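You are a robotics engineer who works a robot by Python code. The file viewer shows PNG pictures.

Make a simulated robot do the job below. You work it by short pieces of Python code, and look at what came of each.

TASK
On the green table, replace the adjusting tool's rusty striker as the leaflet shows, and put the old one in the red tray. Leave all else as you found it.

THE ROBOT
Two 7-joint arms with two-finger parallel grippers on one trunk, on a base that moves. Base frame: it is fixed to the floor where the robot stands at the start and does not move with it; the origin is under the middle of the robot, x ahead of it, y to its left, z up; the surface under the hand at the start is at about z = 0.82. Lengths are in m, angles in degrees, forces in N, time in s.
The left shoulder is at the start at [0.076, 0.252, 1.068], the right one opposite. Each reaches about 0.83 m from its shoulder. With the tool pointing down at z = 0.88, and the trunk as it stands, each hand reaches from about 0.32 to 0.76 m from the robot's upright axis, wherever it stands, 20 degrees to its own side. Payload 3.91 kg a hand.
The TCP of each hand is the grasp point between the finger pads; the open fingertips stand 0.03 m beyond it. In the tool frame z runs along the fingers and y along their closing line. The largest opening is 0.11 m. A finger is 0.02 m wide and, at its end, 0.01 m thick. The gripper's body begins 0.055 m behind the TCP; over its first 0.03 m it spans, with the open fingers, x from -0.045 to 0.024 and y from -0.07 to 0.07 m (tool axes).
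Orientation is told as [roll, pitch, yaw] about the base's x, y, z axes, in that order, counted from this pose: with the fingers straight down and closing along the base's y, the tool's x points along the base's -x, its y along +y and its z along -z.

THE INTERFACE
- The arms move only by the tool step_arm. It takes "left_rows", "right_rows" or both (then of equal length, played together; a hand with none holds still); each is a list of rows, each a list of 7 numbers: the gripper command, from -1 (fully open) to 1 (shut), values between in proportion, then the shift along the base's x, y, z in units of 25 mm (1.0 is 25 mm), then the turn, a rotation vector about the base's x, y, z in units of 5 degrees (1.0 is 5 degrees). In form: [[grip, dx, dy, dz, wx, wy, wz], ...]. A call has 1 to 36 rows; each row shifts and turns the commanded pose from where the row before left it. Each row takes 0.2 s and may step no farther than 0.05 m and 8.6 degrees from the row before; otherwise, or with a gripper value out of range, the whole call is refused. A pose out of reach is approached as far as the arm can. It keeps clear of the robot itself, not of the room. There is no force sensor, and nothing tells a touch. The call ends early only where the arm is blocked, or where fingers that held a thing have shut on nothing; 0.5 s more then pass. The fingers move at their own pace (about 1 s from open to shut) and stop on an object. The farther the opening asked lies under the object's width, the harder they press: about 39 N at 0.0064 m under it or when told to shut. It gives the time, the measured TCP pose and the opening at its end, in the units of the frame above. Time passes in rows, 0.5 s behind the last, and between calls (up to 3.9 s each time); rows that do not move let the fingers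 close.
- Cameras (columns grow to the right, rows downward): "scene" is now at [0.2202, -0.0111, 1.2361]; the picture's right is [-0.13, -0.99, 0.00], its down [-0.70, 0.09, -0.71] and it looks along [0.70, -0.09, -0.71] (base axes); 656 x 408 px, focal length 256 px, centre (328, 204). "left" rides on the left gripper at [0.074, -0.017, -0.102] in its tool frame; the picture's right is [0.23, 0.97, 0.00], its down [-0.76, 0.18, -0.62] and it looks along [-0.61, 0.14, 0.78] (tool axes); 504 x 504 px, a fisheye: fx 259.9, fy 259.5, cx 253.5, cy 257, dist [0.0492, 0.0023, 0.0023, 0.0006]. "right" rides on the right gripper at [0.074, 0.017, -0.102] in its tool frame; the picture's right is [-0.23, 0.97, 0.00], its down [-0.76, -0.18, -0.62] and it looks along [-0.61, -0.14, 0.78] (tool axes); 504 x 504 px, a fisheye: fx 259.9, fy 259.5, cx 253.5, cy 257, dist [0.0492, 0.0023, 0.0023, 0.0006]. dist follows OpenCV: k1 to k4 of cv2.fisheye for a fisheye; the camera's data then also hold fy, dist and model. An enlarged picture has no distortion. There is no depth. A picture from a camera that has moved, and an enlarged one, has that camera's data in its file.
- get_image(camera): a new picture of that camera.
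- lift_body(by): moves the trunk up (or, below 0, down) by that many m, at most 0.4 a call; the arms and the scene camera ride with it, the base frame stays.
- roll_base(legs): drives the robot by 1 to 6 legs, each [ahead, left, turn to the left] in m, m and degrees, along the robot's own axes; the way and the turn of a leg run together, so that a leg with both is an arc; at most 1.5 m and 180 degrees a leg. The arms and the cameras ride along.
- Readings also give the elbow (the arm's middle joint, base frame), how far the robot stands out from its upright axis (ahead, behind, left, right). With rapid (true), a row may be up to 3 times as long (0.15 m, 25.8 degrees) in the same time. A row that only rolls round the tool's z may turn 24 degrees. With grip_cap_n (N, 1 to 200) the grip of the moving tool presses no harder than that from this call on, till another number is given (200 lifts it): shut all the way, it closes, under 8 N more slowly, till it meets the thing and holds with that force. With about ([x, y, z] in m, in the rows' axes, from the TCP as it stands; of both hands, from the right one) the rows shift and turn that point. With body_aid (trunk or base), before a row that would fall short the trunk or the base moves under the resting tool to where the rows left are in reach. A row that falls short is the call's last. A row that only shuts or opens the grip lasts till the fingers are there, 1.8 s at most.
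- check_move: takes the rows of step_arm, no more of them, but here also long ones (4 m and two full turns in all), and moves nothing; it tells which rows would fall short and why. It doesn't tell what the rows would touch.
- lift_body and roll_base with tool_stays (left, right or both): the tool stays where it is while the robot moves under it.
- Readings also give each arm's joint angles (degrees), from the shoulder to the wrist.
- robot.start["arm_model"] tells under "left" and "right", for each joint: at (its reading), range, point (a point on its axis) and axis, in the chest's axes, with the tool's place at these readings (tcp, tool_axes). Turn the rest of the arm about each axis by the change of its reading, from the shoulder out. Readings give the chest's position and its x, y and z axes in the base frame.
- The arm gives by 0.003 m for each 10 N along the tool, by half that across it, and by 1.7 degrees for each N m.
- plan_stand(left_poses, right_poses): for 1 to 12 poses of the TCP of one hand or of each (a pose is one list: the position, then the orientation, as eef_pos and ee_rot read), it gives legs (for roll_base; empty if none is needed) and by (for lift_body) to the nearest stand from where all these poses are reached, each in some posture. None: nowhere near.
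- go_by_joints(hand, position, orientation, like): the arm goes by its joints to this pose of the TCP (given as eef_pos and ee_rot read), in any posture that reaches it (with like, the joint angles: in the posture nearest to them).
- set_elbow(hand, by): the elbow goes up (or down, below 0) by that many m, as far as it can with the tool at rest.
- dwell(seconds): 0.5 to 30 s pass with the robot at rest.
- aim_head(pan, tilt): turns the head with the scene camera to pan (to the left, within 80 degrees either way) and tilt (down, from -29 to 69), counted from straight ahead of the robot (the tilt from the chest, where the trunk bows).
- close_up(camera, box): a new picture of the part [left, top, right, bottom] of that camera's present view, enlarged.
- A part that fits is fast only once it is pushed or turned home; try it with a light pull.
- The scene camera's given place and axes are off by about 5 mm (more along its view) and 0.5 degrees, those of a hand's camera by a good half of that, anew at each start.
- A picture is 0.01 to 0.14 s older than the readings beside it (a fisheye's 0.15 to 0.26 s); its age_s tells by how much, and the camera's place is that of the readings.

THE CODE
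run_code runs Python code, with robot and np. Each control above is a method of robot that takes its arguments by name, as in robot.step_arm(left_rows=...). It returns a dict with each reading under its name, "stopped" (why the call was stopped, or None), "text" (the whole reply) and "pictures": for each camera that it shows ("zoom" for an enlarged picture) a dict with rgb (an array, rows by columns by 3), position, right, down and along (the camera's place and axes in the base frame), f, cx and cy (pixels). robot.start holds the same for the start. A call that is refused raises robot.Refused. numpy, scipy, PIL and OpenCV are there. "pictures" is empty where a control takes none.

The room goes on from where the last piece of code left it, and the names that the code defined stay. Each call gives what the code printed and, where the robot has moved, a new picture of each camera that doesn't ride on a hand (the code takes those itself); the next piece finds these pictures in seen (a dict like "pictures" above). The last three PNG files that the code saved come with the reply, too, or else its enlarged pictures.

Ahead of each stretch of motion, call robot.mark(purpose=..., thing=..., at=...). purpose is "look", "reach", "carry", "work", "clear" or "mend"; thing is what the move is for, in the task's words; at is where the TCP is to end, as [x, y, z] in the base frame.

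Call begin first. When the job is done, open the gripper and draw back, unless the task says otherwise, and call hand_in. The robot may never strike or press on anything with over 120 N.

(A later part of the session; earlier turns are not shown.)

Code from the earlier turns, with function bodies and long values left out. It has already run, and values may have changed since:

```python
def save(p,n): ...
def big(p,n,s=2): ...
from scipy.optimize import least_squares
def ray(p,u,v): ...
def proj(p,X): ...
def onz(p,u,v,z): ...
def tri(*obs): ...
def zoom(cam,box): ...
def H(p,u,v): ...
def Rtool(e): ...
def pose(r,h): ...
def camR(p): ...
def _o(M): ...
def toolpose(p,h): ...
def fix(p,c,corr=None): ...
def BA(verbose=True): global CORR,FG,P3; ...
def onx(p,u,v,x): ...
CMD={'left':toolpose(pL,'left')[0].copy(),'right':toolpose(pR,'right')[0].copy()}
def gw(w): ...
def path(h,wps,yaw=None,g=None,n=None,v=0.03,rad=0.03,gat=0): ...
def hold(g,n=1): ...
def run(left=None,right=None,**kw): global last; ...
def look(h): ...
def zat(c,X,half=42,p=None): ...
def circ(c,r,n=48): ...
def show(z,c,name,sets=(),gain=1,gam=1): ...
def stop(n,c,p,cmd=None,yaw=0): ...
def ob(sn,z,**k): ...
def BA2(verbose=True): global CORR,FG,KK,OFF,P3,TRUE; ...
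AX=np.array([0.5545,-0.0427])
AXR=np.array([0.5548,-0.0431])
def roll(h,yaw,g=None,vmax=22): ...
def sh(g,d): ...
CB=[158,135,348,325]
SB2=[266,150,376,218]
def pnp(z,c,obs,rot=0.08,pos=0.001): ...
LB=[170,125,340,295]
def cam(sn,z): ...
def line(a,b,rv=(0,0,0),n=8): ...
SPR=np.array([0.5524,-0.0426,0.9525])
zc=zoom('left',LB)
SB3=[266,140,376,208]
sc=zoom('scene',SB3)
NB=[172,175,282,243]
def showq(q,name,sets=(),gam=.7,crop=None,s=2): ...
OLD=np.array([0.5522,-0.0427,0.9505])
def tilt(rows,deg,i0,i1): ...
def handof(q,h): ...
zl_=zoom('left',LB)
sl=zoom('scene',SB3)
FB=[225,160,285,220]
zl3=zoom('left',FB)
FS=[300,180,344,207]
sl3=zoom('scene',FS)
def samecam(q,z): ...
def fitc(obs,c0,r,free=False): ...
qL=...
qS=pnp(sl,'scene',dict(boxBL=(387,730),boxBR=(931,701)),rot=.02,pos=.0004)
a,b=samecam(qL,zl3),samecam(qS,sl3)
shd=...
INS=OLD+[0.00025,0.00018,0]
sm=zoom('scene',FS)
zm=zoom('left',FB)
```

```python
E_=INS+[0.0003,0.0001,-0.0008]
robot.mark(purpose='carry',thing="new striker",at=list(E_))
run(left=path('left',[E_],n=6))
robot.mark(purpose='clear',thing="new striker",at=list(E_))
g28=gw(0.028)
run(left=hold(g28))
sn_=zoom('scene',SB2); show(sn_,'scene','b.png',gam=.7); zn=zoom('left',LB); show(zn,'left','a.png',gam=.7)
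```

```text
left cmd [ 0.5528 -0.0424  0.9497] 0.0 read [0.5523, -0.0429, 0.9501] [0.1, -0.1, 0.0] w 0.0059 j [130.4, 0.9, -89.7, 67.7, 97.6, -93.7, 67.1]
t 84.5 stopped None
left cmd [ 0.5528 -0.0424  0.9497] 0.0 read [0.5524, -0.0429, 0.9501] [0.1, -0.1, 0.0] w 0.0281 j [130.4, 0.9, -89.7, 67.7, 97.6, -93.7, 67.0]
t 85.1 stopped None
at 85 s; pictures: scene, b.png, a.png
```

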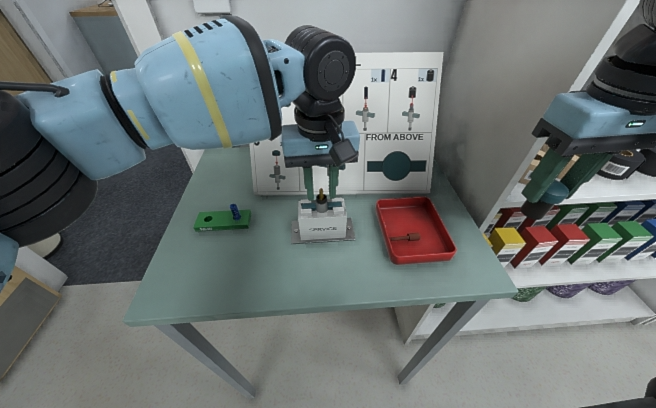

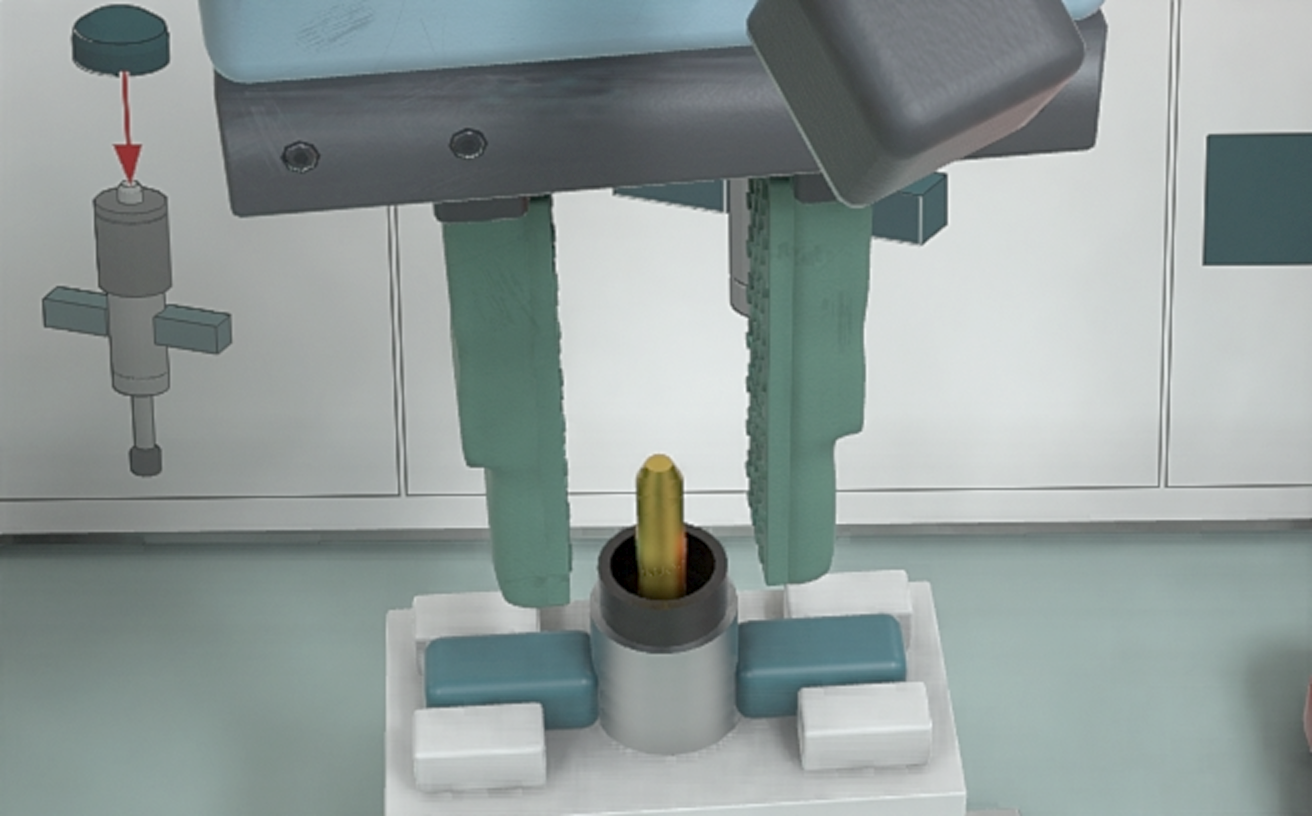

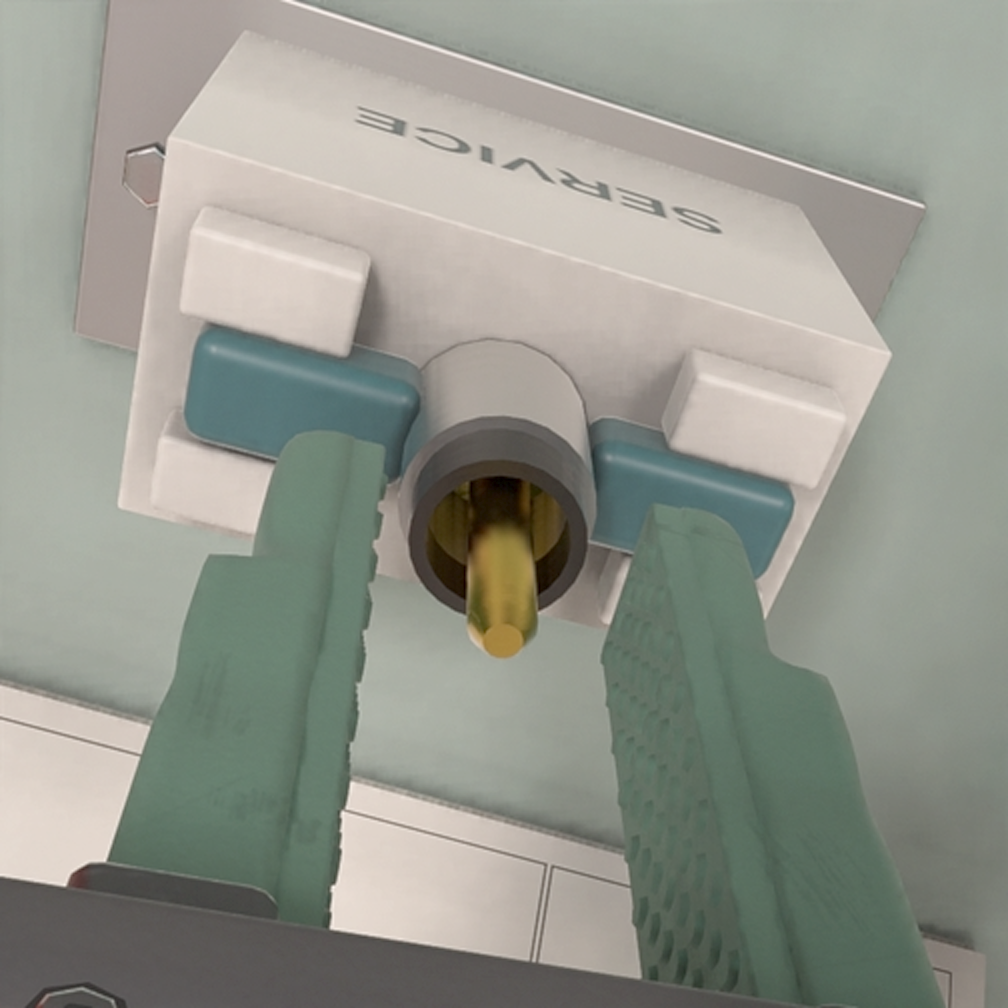

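```python
PK=np.array([0.6032,0.1332,0.8802])
robot.mark(purpose='reach',thing="spring",at=list(PK))
run(left=path('left',[[*E_[:2],0.997],[0.567,0.012,0.997],[*PK[:2],0.945],PK],rad=.04,v=.026))
so=zoom('scene',NB); show(so,'scene','b.png',gam=.7); zo=zoom('left',LB); show(zo,'left','a.png',gam=.7)
```

```text
left cmd [0.6032 0.1332 0.8802] 0.0 read [0.6034, 0.1337, 0.8792] [0.2, 0.0, 0.0] w 0.0281 j [124.2, 23.7, -93.0, 76.5, 92.3, -88.5, 52.7]
t 88.1 stopped None
at 88 s; pictures: scene, b.png, a.png
```

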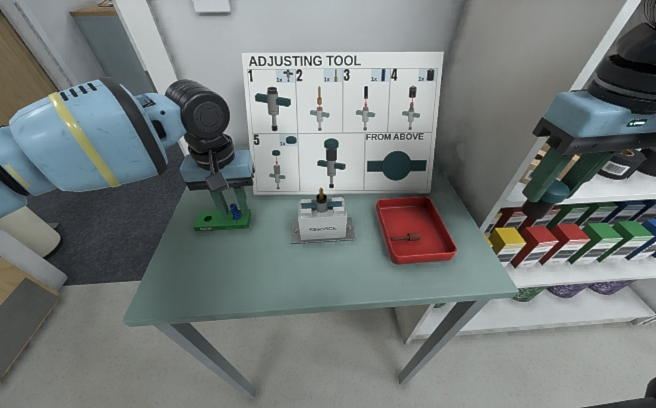

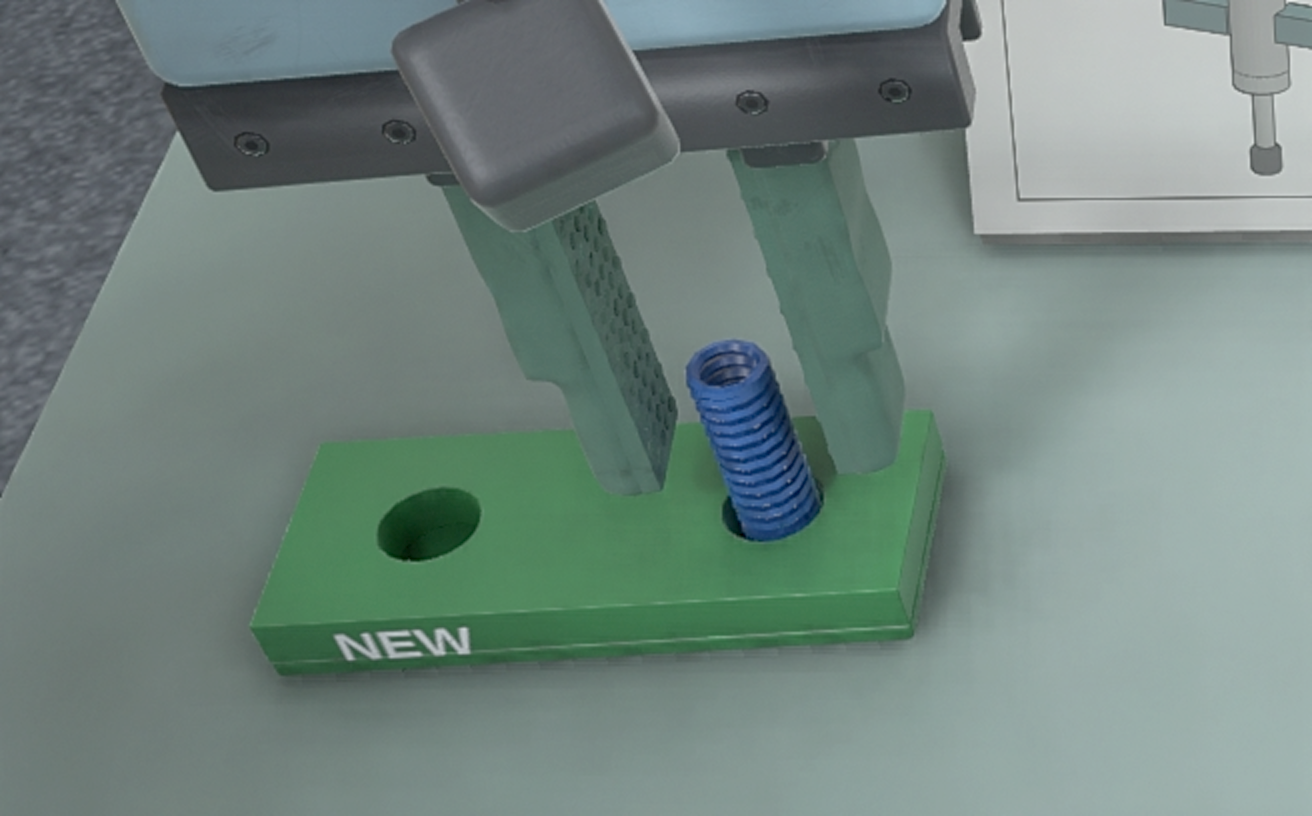

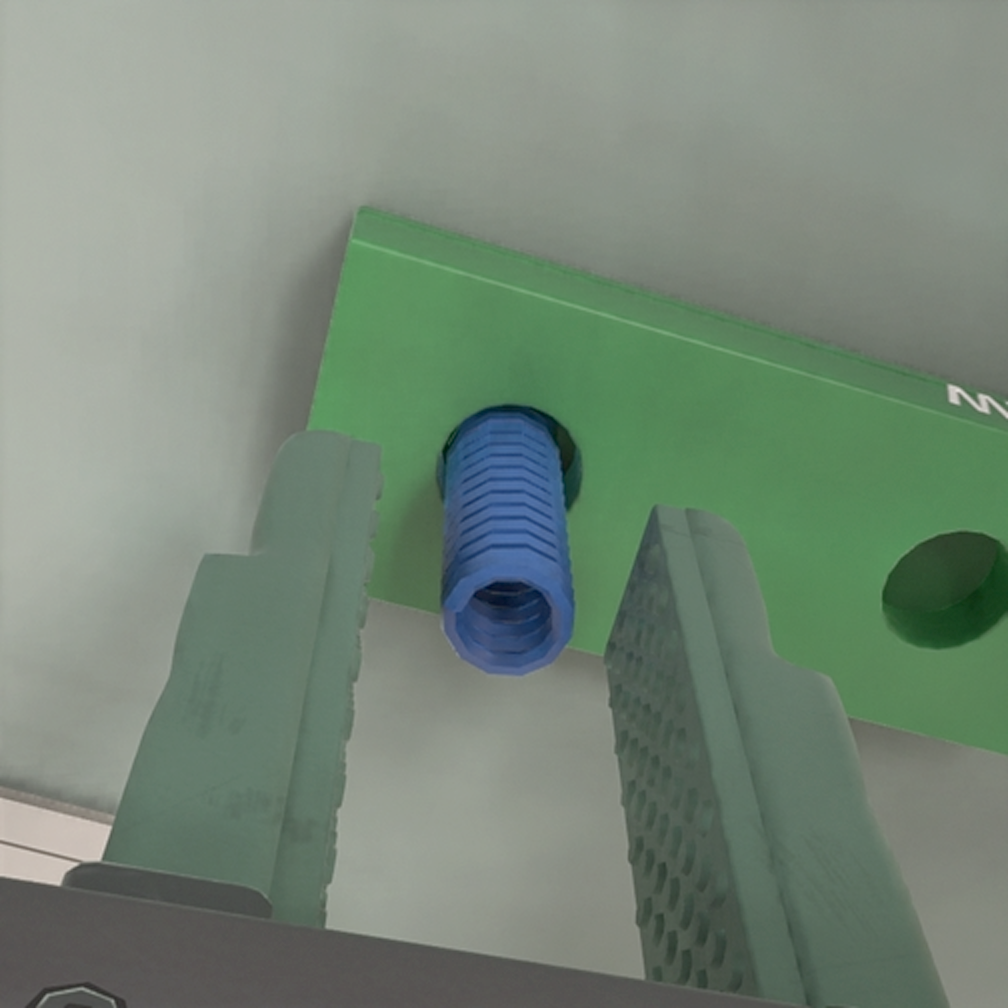

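```python
run(left=hold(1),grip_cap_n=12)
if 0.012<last['left_width']<0.016:
    robot.mark(purpose='carry',thing="spring",at=list(SPR))
    run(left=path('left',[PK+[0,0,0.08],[0.567,0.012,1.02],[*SPR[:2],1.02],SPR+[0,0,0.051]],rad=.04,v=.028))
    pp=look('left'); zp=zoom('left',LB); show(zp,'left','a.png',gam=.7)
    sp=zoom('scene',SB3); show(sp,'scene','b.png',gam=.7)
```

```text
left cmd [0.6032 0.1332 0.8802] 0.0 read [0.6035, 0.1338, 0.8794] [0.2, 0.0, 0.0] w 0.014 j [124.2, 23.7, -92.9, 76.4, 92.3, -88.6, 52.7]
t 89.4 stopped None
left cmd [ 0.5524 -0.0426  1.0035] 0.0 read [0.5529, -0.0435, 1.004] [-0.1, 0.0, 0.1] w 0.014 j [135.5, -0.1, -87.8, 64.2, 101.4, -97.7, 65.4]
t 92.2 stopped None
left cam-derived [ 0.5528 -0.0435  1.0041] [-0.19  0.12 -0.11] minus cmd mm [ 0.42 -0.88  0.59]
at 92 s; pictures: scene, a.png, b.png
```

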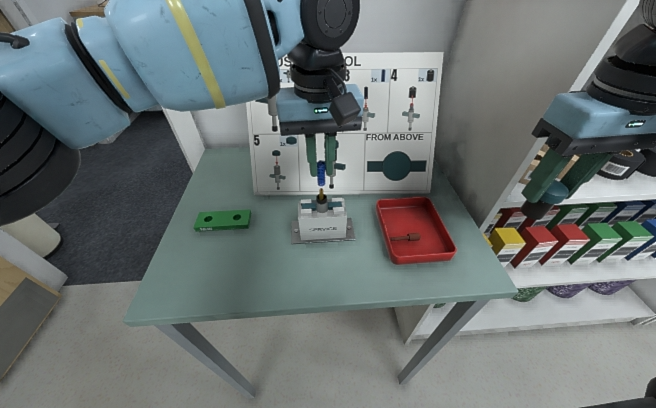

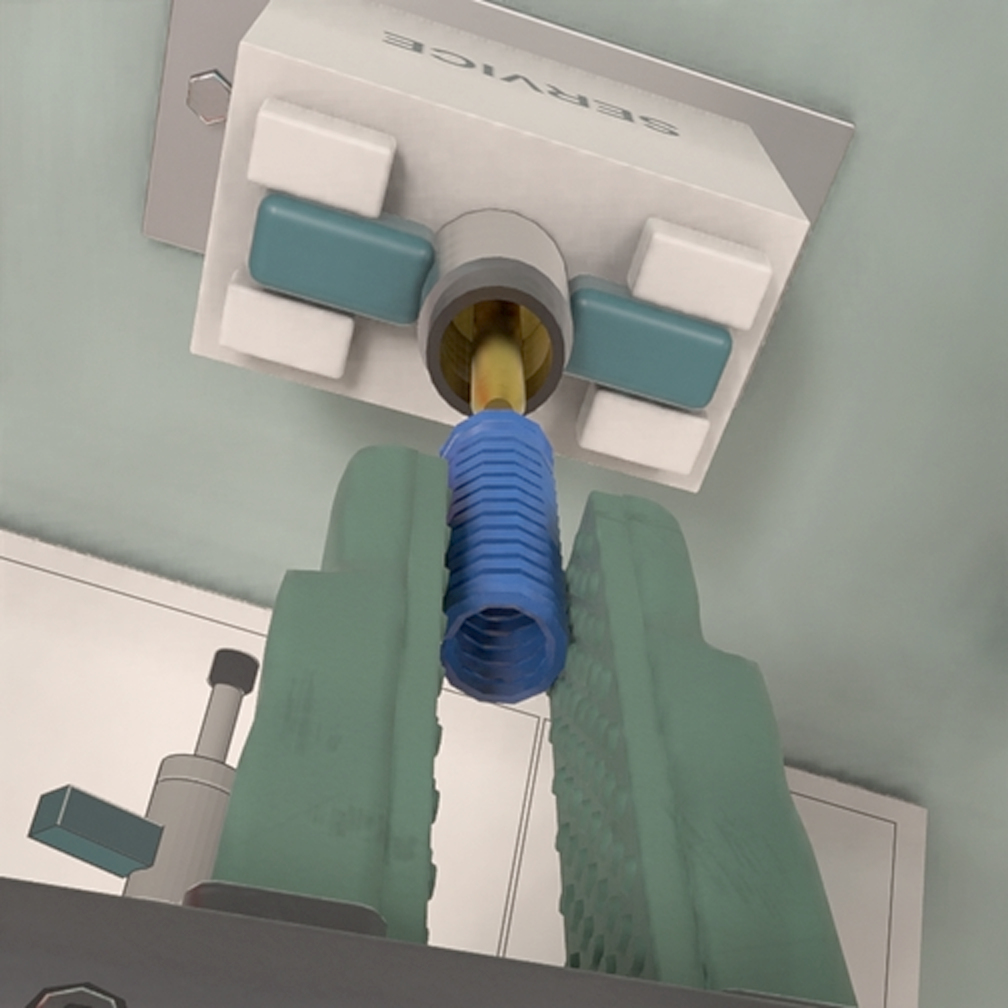

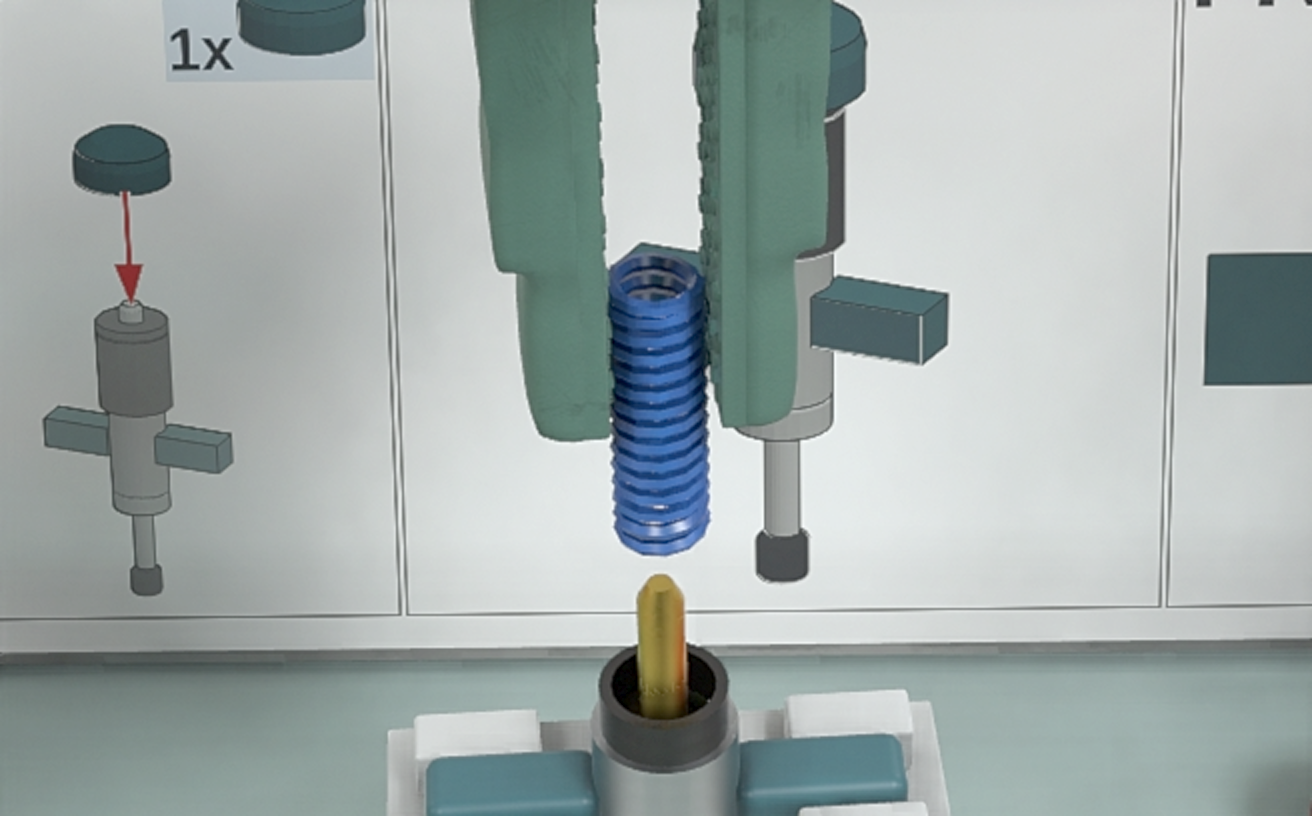

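```python
qL=pnp(zp,'left',dict(plFL=(854,125),plBR=(142,233),boxFR=(240,43),boxFL=(810,222),boxBR=(191,351),boxBL=(699,492)),pos=.002)
tL=handof(qL,'left')[0]; print(tL-CMD['left'])
qS=pnp(sp,'scene',dict(boxBL=(388,731),boxBR=(932,702)),rot=.02,pos=.0004)
print('top',tri(H(qL,504,648),H(qS,657,279)),'collar',tri(H(qL,496,351),H(qS,664,686)))
print('foot now',fitc([(qL,[(498,411),(460,428),(540,427),(552,455)]),(qS,[(661,555),(630,549),(693,548),(614,523),(710,521)])],[.553,-.043,.947],.007))
qa,qs=cam('Lc',zc),cam('Sc',sc)
print('foot before',fitc([(qa,[(500,393),(462,410),(542,409),(554,437)]),(qs,[(657,545),(626,539),(689,538),(610,513),(706,511)])],[.553,-.043,.947],.007),TRUE['Lc'][0], tri(H(qa,507,625),H(qs,652,265)))
qn=pnp(zn,'left',dict(plFL=(925,206),plBR=(74,329),boxFR=(168,137),boxFL=(891,354),boxBR=(118,506)),pos=.002); qsn=pnp(sn_,'scene',dict(boxBL=(386,611),boxBR=(930,582)),rot=.02,pos=.0004)
print('tip',tri(H(qn,503,641),H(qsn,659,463)),'collar',tri(H(qn,498,541),H(qsn,662,566)),handof(qn,'left')[0]-E_)
```

```text
pnp d [0.15 0.75 2.04] [ 0.   -0.03  0.07] max res 1.2
[ 6.13423384e-04 -4.30151167e-05  2.67673430e-03]
pnp d [0.15 0.06 0.07] [ 0. -0.  0.] max res 0.5
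top (array([ 0.5544, -0.0427,  0.9922]), [0.0008, 0.0008]) collar (array([ 0.5525, -0.0429,  0.9177]), [0.0001, 0.0001])
foot now (array([ 0.55535, -0.0428 ,  0.94761,  0.007  ]), np.float64(9.23))
foot before (array([ 0.55305, -0.04263,  0.95145,  0.007  ]), np.float64(2.97)) [ 0.55316565 -0.0427113   1.00922509] (array([ 0.5517, -0.0426,  0.9961]), [0.0001, 0.0001])
pnp d [-0.74 -1.04  0.57] [-0.07 -0.07  0.11] max res 2.0
pnp d [ 0.06 -0.1  -0.01] [-0. -0. -0.] max res 0.4
tip (array([ 0.5527, -0.0427,  0.9384]), [0.0001, 0.0001]) collar (array([ 0.5533, -0.0429,  0.917 ]), [0.0, 0.0]) [ 0.00027518 -0.00039664  0.00052812]
at 92 s; pictures: none, as the robot has not moved
```

```python
robot.dwell(seconds=0.5)
zp=zoom('left',LB); show(zp,'left','a.png',gam=.7)
sp=zoom('scene',SB3); show(sp,'scene','b.png',gam=.7)
```

```text
at 93 s; pictures: scene, a.png, b.png
```

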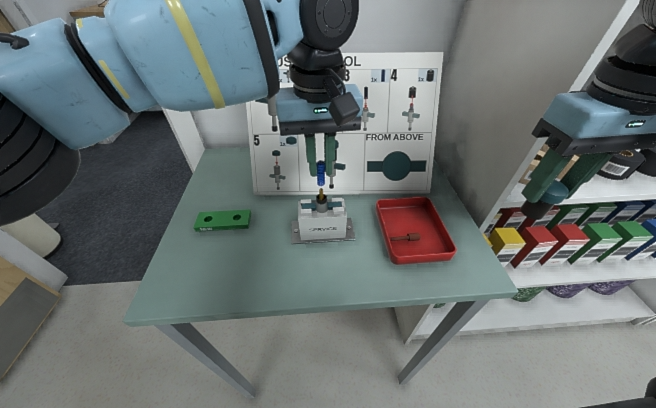

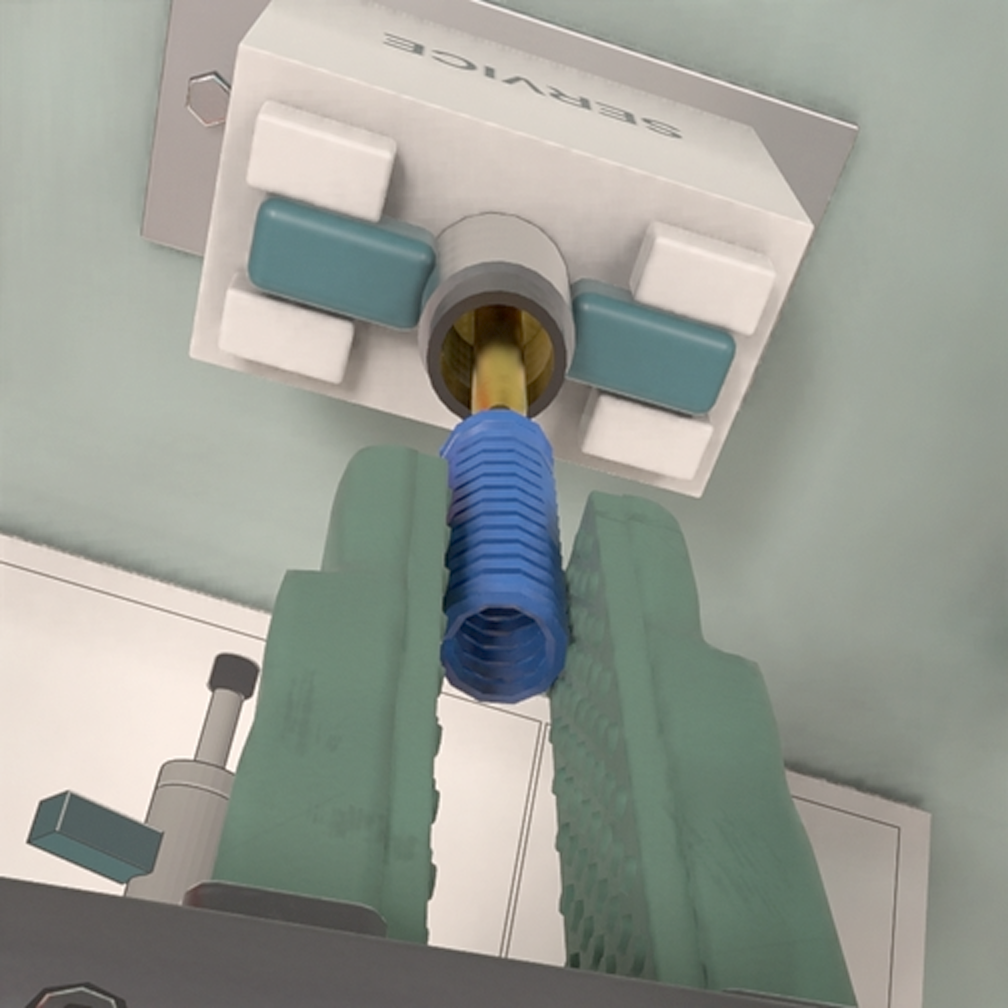

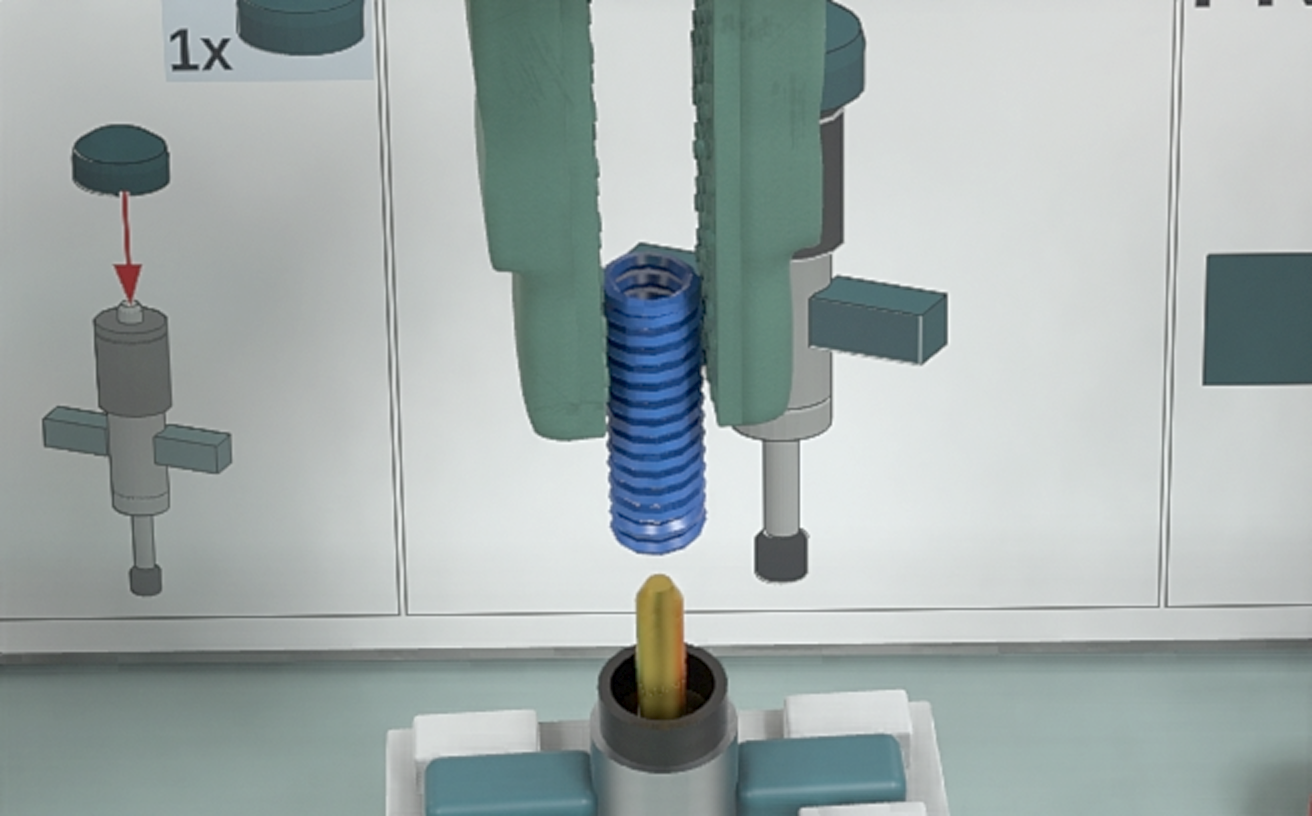

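```python
qL=pnp(zp,'left',dict(plFL=(858,128),plBR=(141,236),boxFR=(239,45),boxFL=(814,226),boxBR=(190,356),boxBL=(702,497)),pos=.002)
tL=handof(qL,'left')[0]; print(tL-CMD['left'])
qS=pnp(sp,'scene',dict(boxBL=(387,731),boxBR=(930,702)),rot=.02,pos=.0004)
print('top',tri(H(qL,504,648),H(qS,652,278)),'collar',tri(H(qL,497,356),H(qS,662,686)))
print('foot now',fitc([(qL,[(498,411),(460,428),(540,427),(552,455)]),(qS,[(657,554),(626,548),(689,547),(610,522),(706,520)])],[.553,-.043,.947],.007))
```

```text
pnp d [-0.02  0.36 -0.02] [ 0.   -0.02  0.06] max res 1.3
[ 0.00079192 -0.00012115  0.00045973]
pnp d [ 0.06 -0.04  0.06] [-0. -0. -0.] max res 0.2
top (array([ 0.553 , -0.0426,  0.993 ]), [0.0002, 0.0002]) collar (array([ 0.5525, -0.0429,  0.9177]), [0.0002, 0.0002])
foot now (array([ 0.55446, -0.04275,  0.94851,  0.007  ]), np.float64(4.1))
at 93 s; pictures: none, as the robot has not moved
```

```python
S2_=SPR[:2]+[-0.0012,-0.0001]
robot.mark(purpose='carry',thing="spring",at=[*S2_,0.9503])
run(left=path('left',[[*S2_,0.998],[*S2_,0.968]],n=7,rad=.003))
sq=zoom('scene',[290,170,354,210]); show(sq,'scene','b.png',gam=.7); zq=zoom('left',LB); show(zq,'left','a.png',gam=.7)
```

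```text
left cmd [ 0.5512 -0.0427  0.968 ] 0.0 read [0.5519, -0.043, 0.9683] [-0.2, 0.0, 0.1] w 0.014 j [132.1, 0.8, -88.9, 67.1, 99.0, -94.9, 66.8]
t 94.4 stopped None
at 94 s; pictures: scene, b.png, a.png
```

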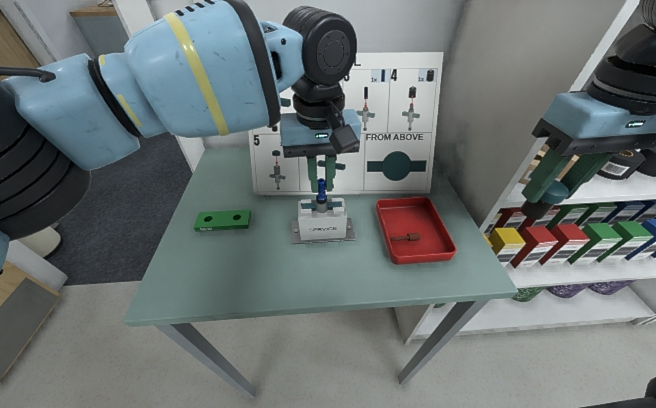

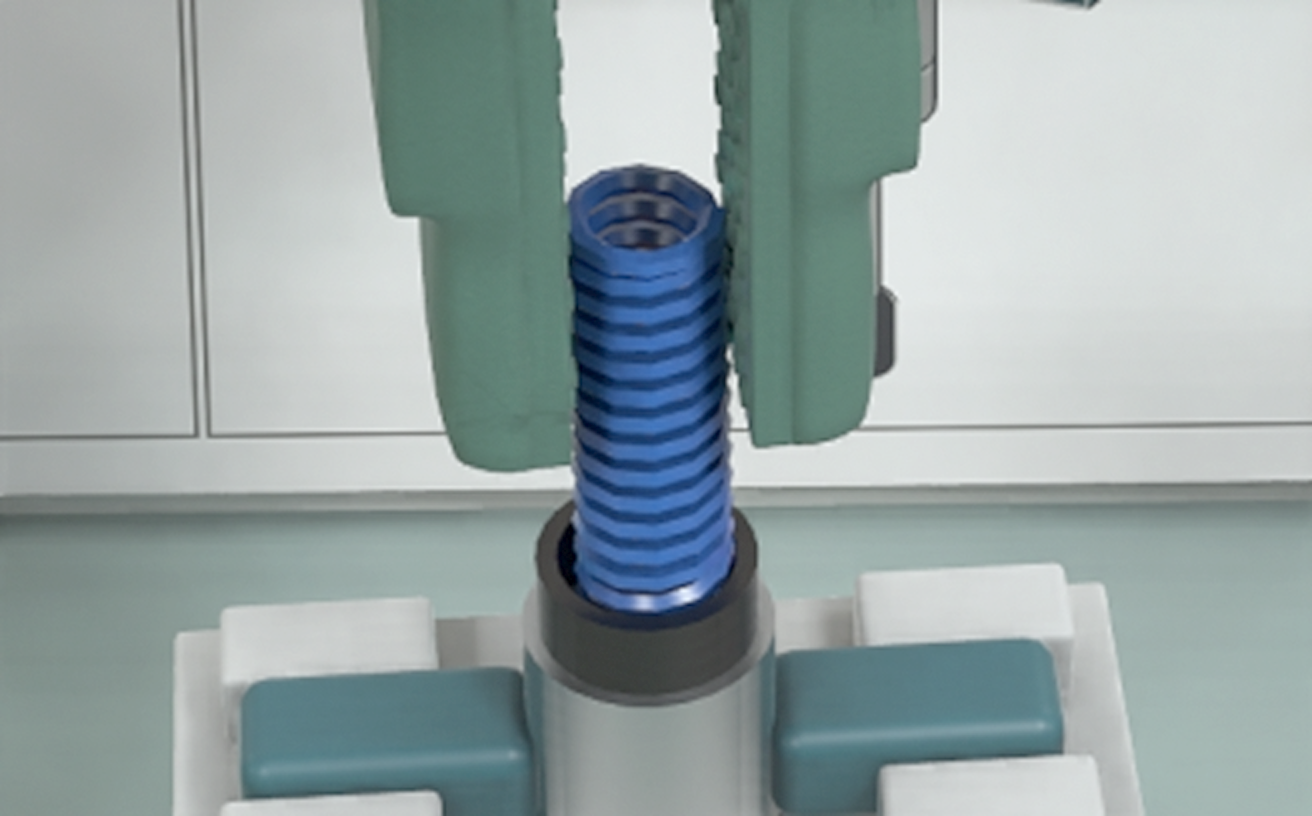

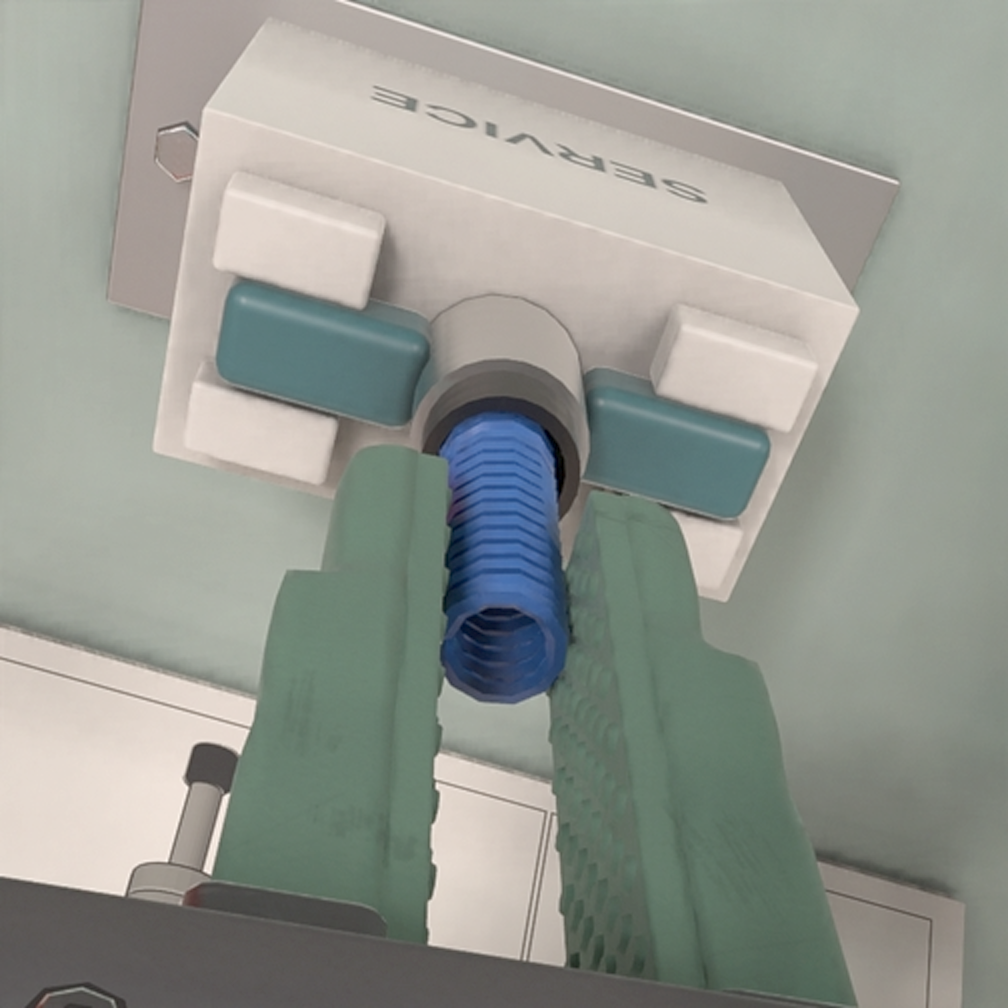

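```python
E2=np.array([S2_[0]+0.0007,S2_[1]+0.0005,0.9503])
robot.mark(purpose='carry',thing="spring",at=list(E2))
run(left=path('left',[E2],n=4))
robot.mark(purpose='clear',thing="spring",at=list(E2))
run(left=hold(gw(0.032)))
sr=zoom('scene',SB2); show(sr,'scene','b.png',gam=.7); zr_=zoom('left',LB); show(zr_,'left','a.png',gam=.7)
zcap=zoom('right',CB); show(zcap,'right','c.png',gam=.7)
```

```text
left cmd [ 0.5519 -0.0422  0.9503] 0.0 read [0.5518, -0.0426, 0.9515] [-0.2, 0.0, 0.1] w 0.014 j [130.4, 1.3, -89.5, 68.4, 97.7, -93.5, 67.4]
t 95.6 stopped None
left cmd [ 0.5519 -0.0422  0.9503] 0.0 read [0.5518, -0.0425, 0.9514] [-0.2, 0.0, 0.1] w 0.0318 j [130.4, 1.3, -89.5, 68.4, 97.7, -93.5, 67.4]
t 96.1 stopped None
at 96 s; pictures: scene, b.png, a.png, c.png
```

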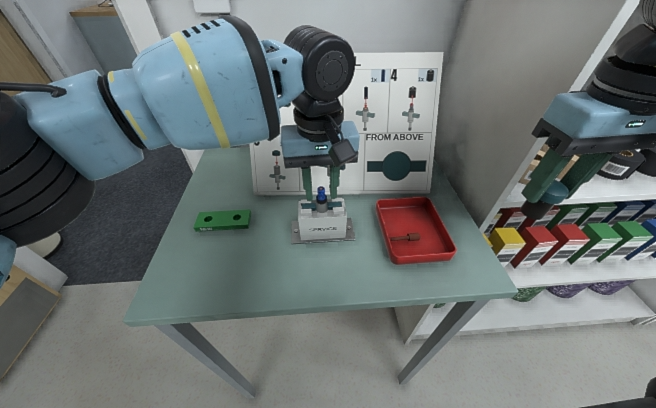

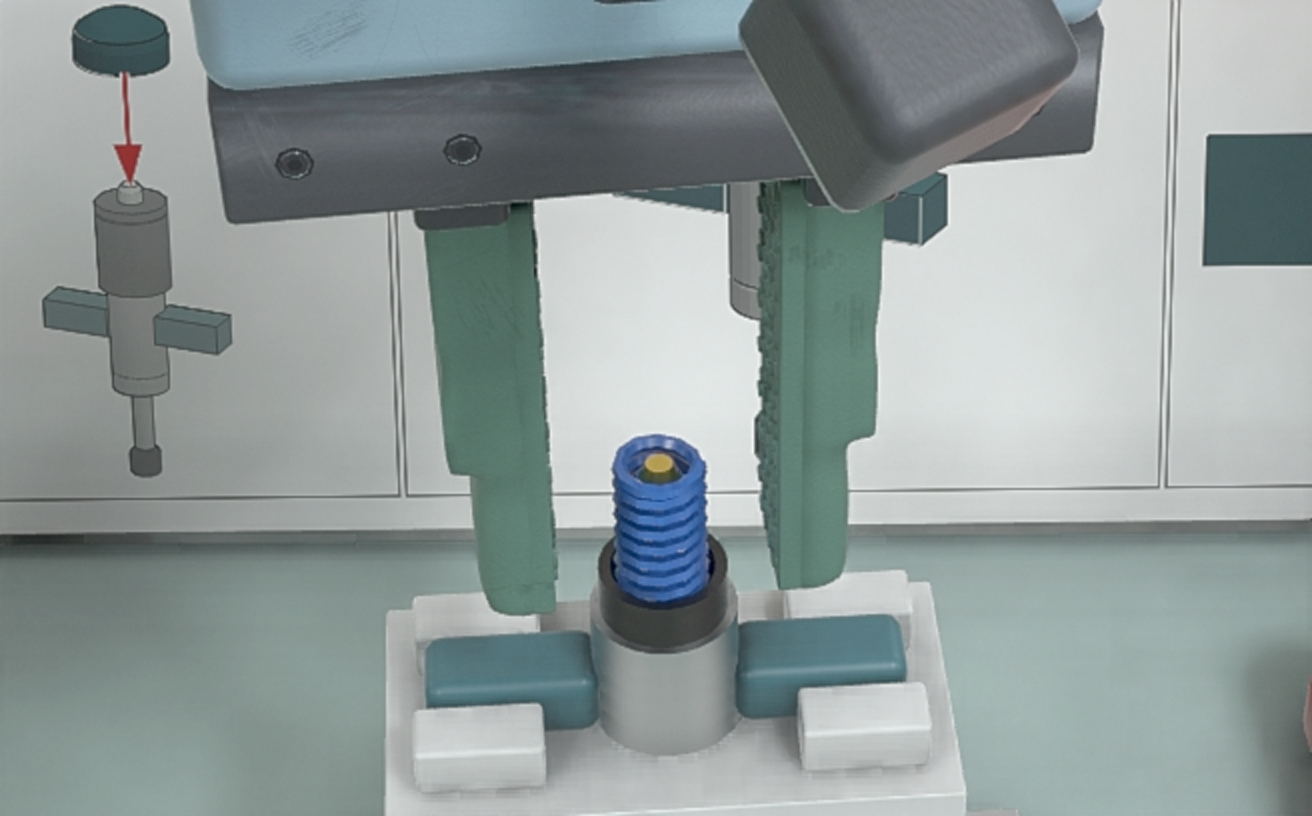

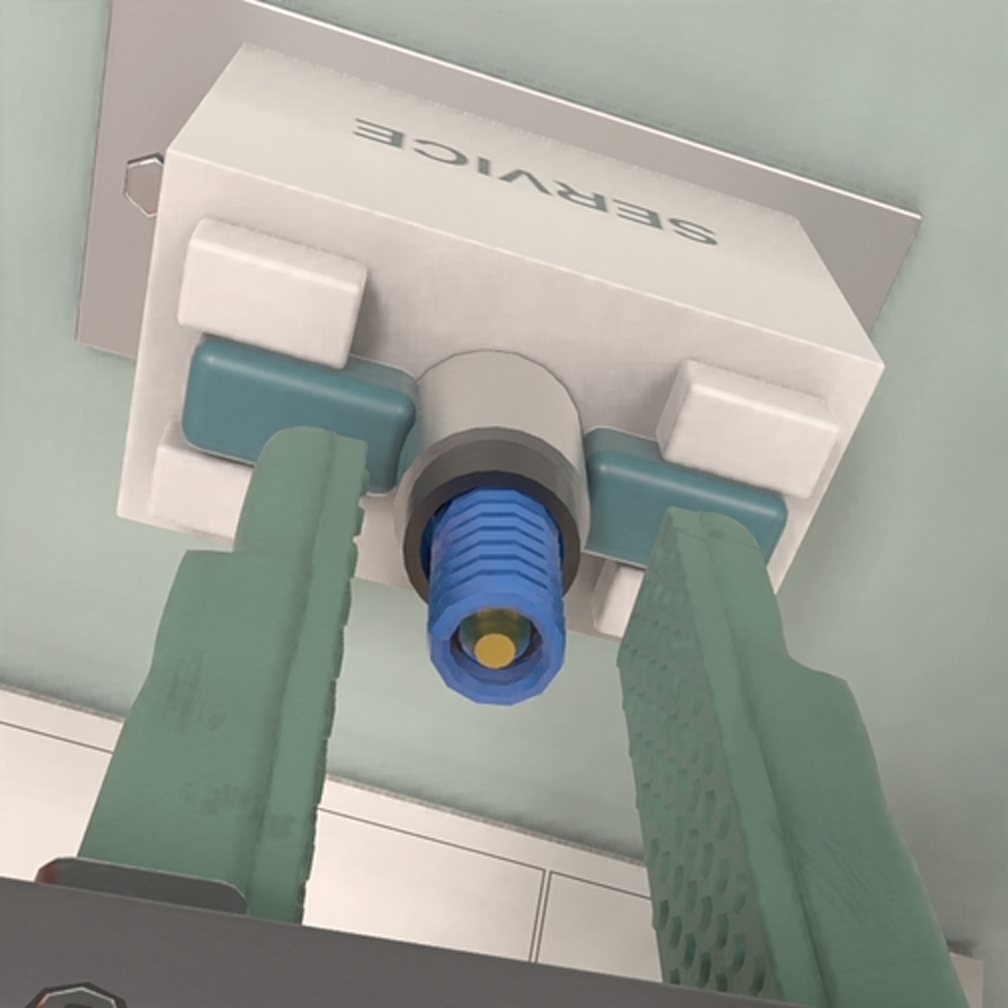

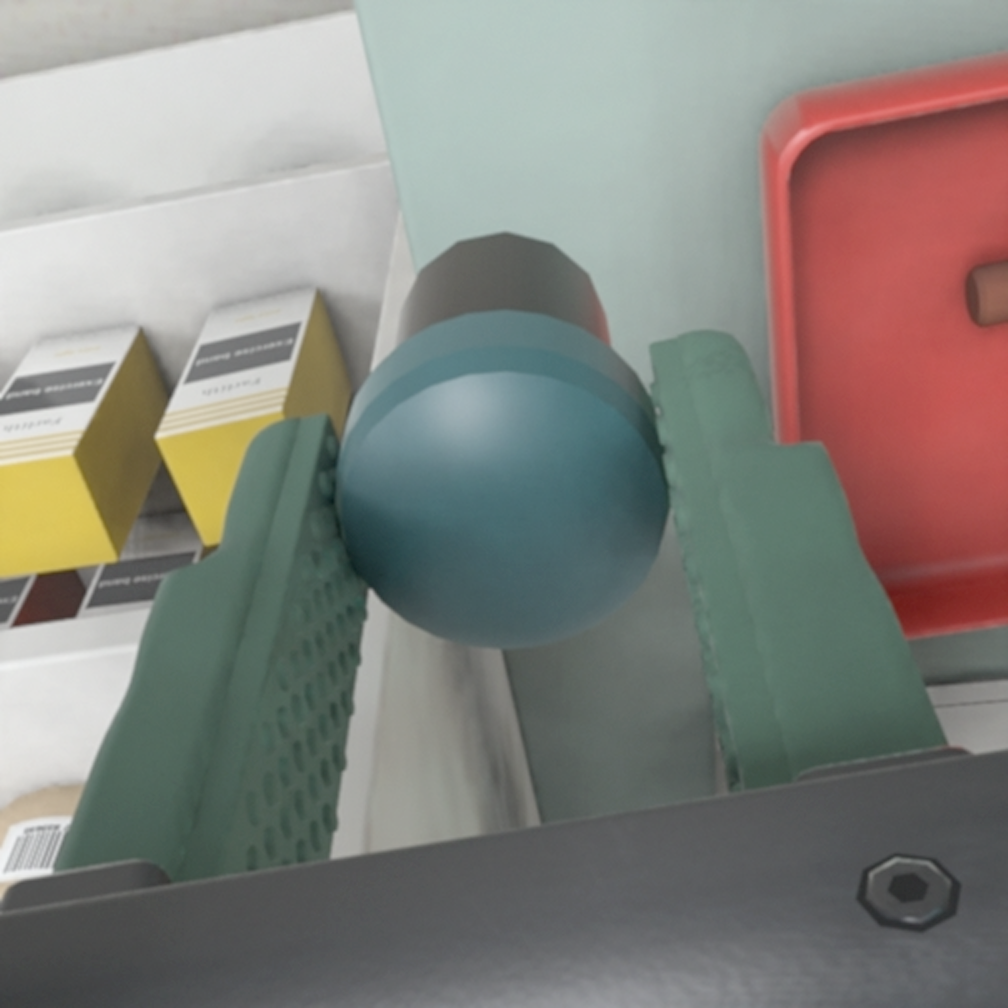

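```python
LH=[0.44,0.175,1.06]
lr=path('left',[[*E2[:2],1.01],LH],g=-1,n=12,gat=3,rad=.035)
rr=hold(1,2)+path('right',[[*AXR,1.03],[*AXR,1.014]],n=13,rad=.03)
lr=lr+hold(-1,len(rr)-len(lr)); c=robot.check_move(left_rows=lr,right_rows=rr)['text']; print(c)
if c.startswith('every'):
    robot.mark(purpose='carry',thing="adjusting tool's cap",at=[*AXR,0.979])
    run(left=lr,right=rr); robot.dwell(seconds=0.5)
    pt=look('right'); zt_=zoom('right',CB); show(zt_,'right','a.png',gam=.7)
    st_=zoom('scene',SB2); show(st_,'scene','b.png',gam=.6)
    plf=look('left'); zlt=zat('left',[*AX,0.93],half=50,p=plf); show(zlt,'left','c.png',gam=.6)
```

```text
every row is in reach
left cmd [0.44  0.175 1.06 ] 0.0 read [0.4398, 0.1739, 1.0595] [-0.2, 0.1, 0.0] w 0.1098 j [140.9, 41.3, -80.6, 110.5, 111.9, -104.7, 73.3]
right cmd [ 0.5548 -0.0431  1.014 ] 0.0 read [0.5532, -0.0437, 1.0138] [0.1, -0.2, -0.3] w 0.0365 j [135.3, 14.1, -86.2, 77.4, -78.9, 99.4, -115.2]
t 99.6 stopped None
right cam-derived [ 0.5536 -0.0419  1.0137] [ 0.33 -0.09 -0.02] minus cmd mm [-1.24  1.15 -0.28]
left cam-derived [0.4406 0.1735 1.0601] [-0.28  0.11 -0.29] minus cmd mm [ 0.59 -1.48  0.08]
at 100 s; pictures: scene, a.png, b.png, c.png
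```

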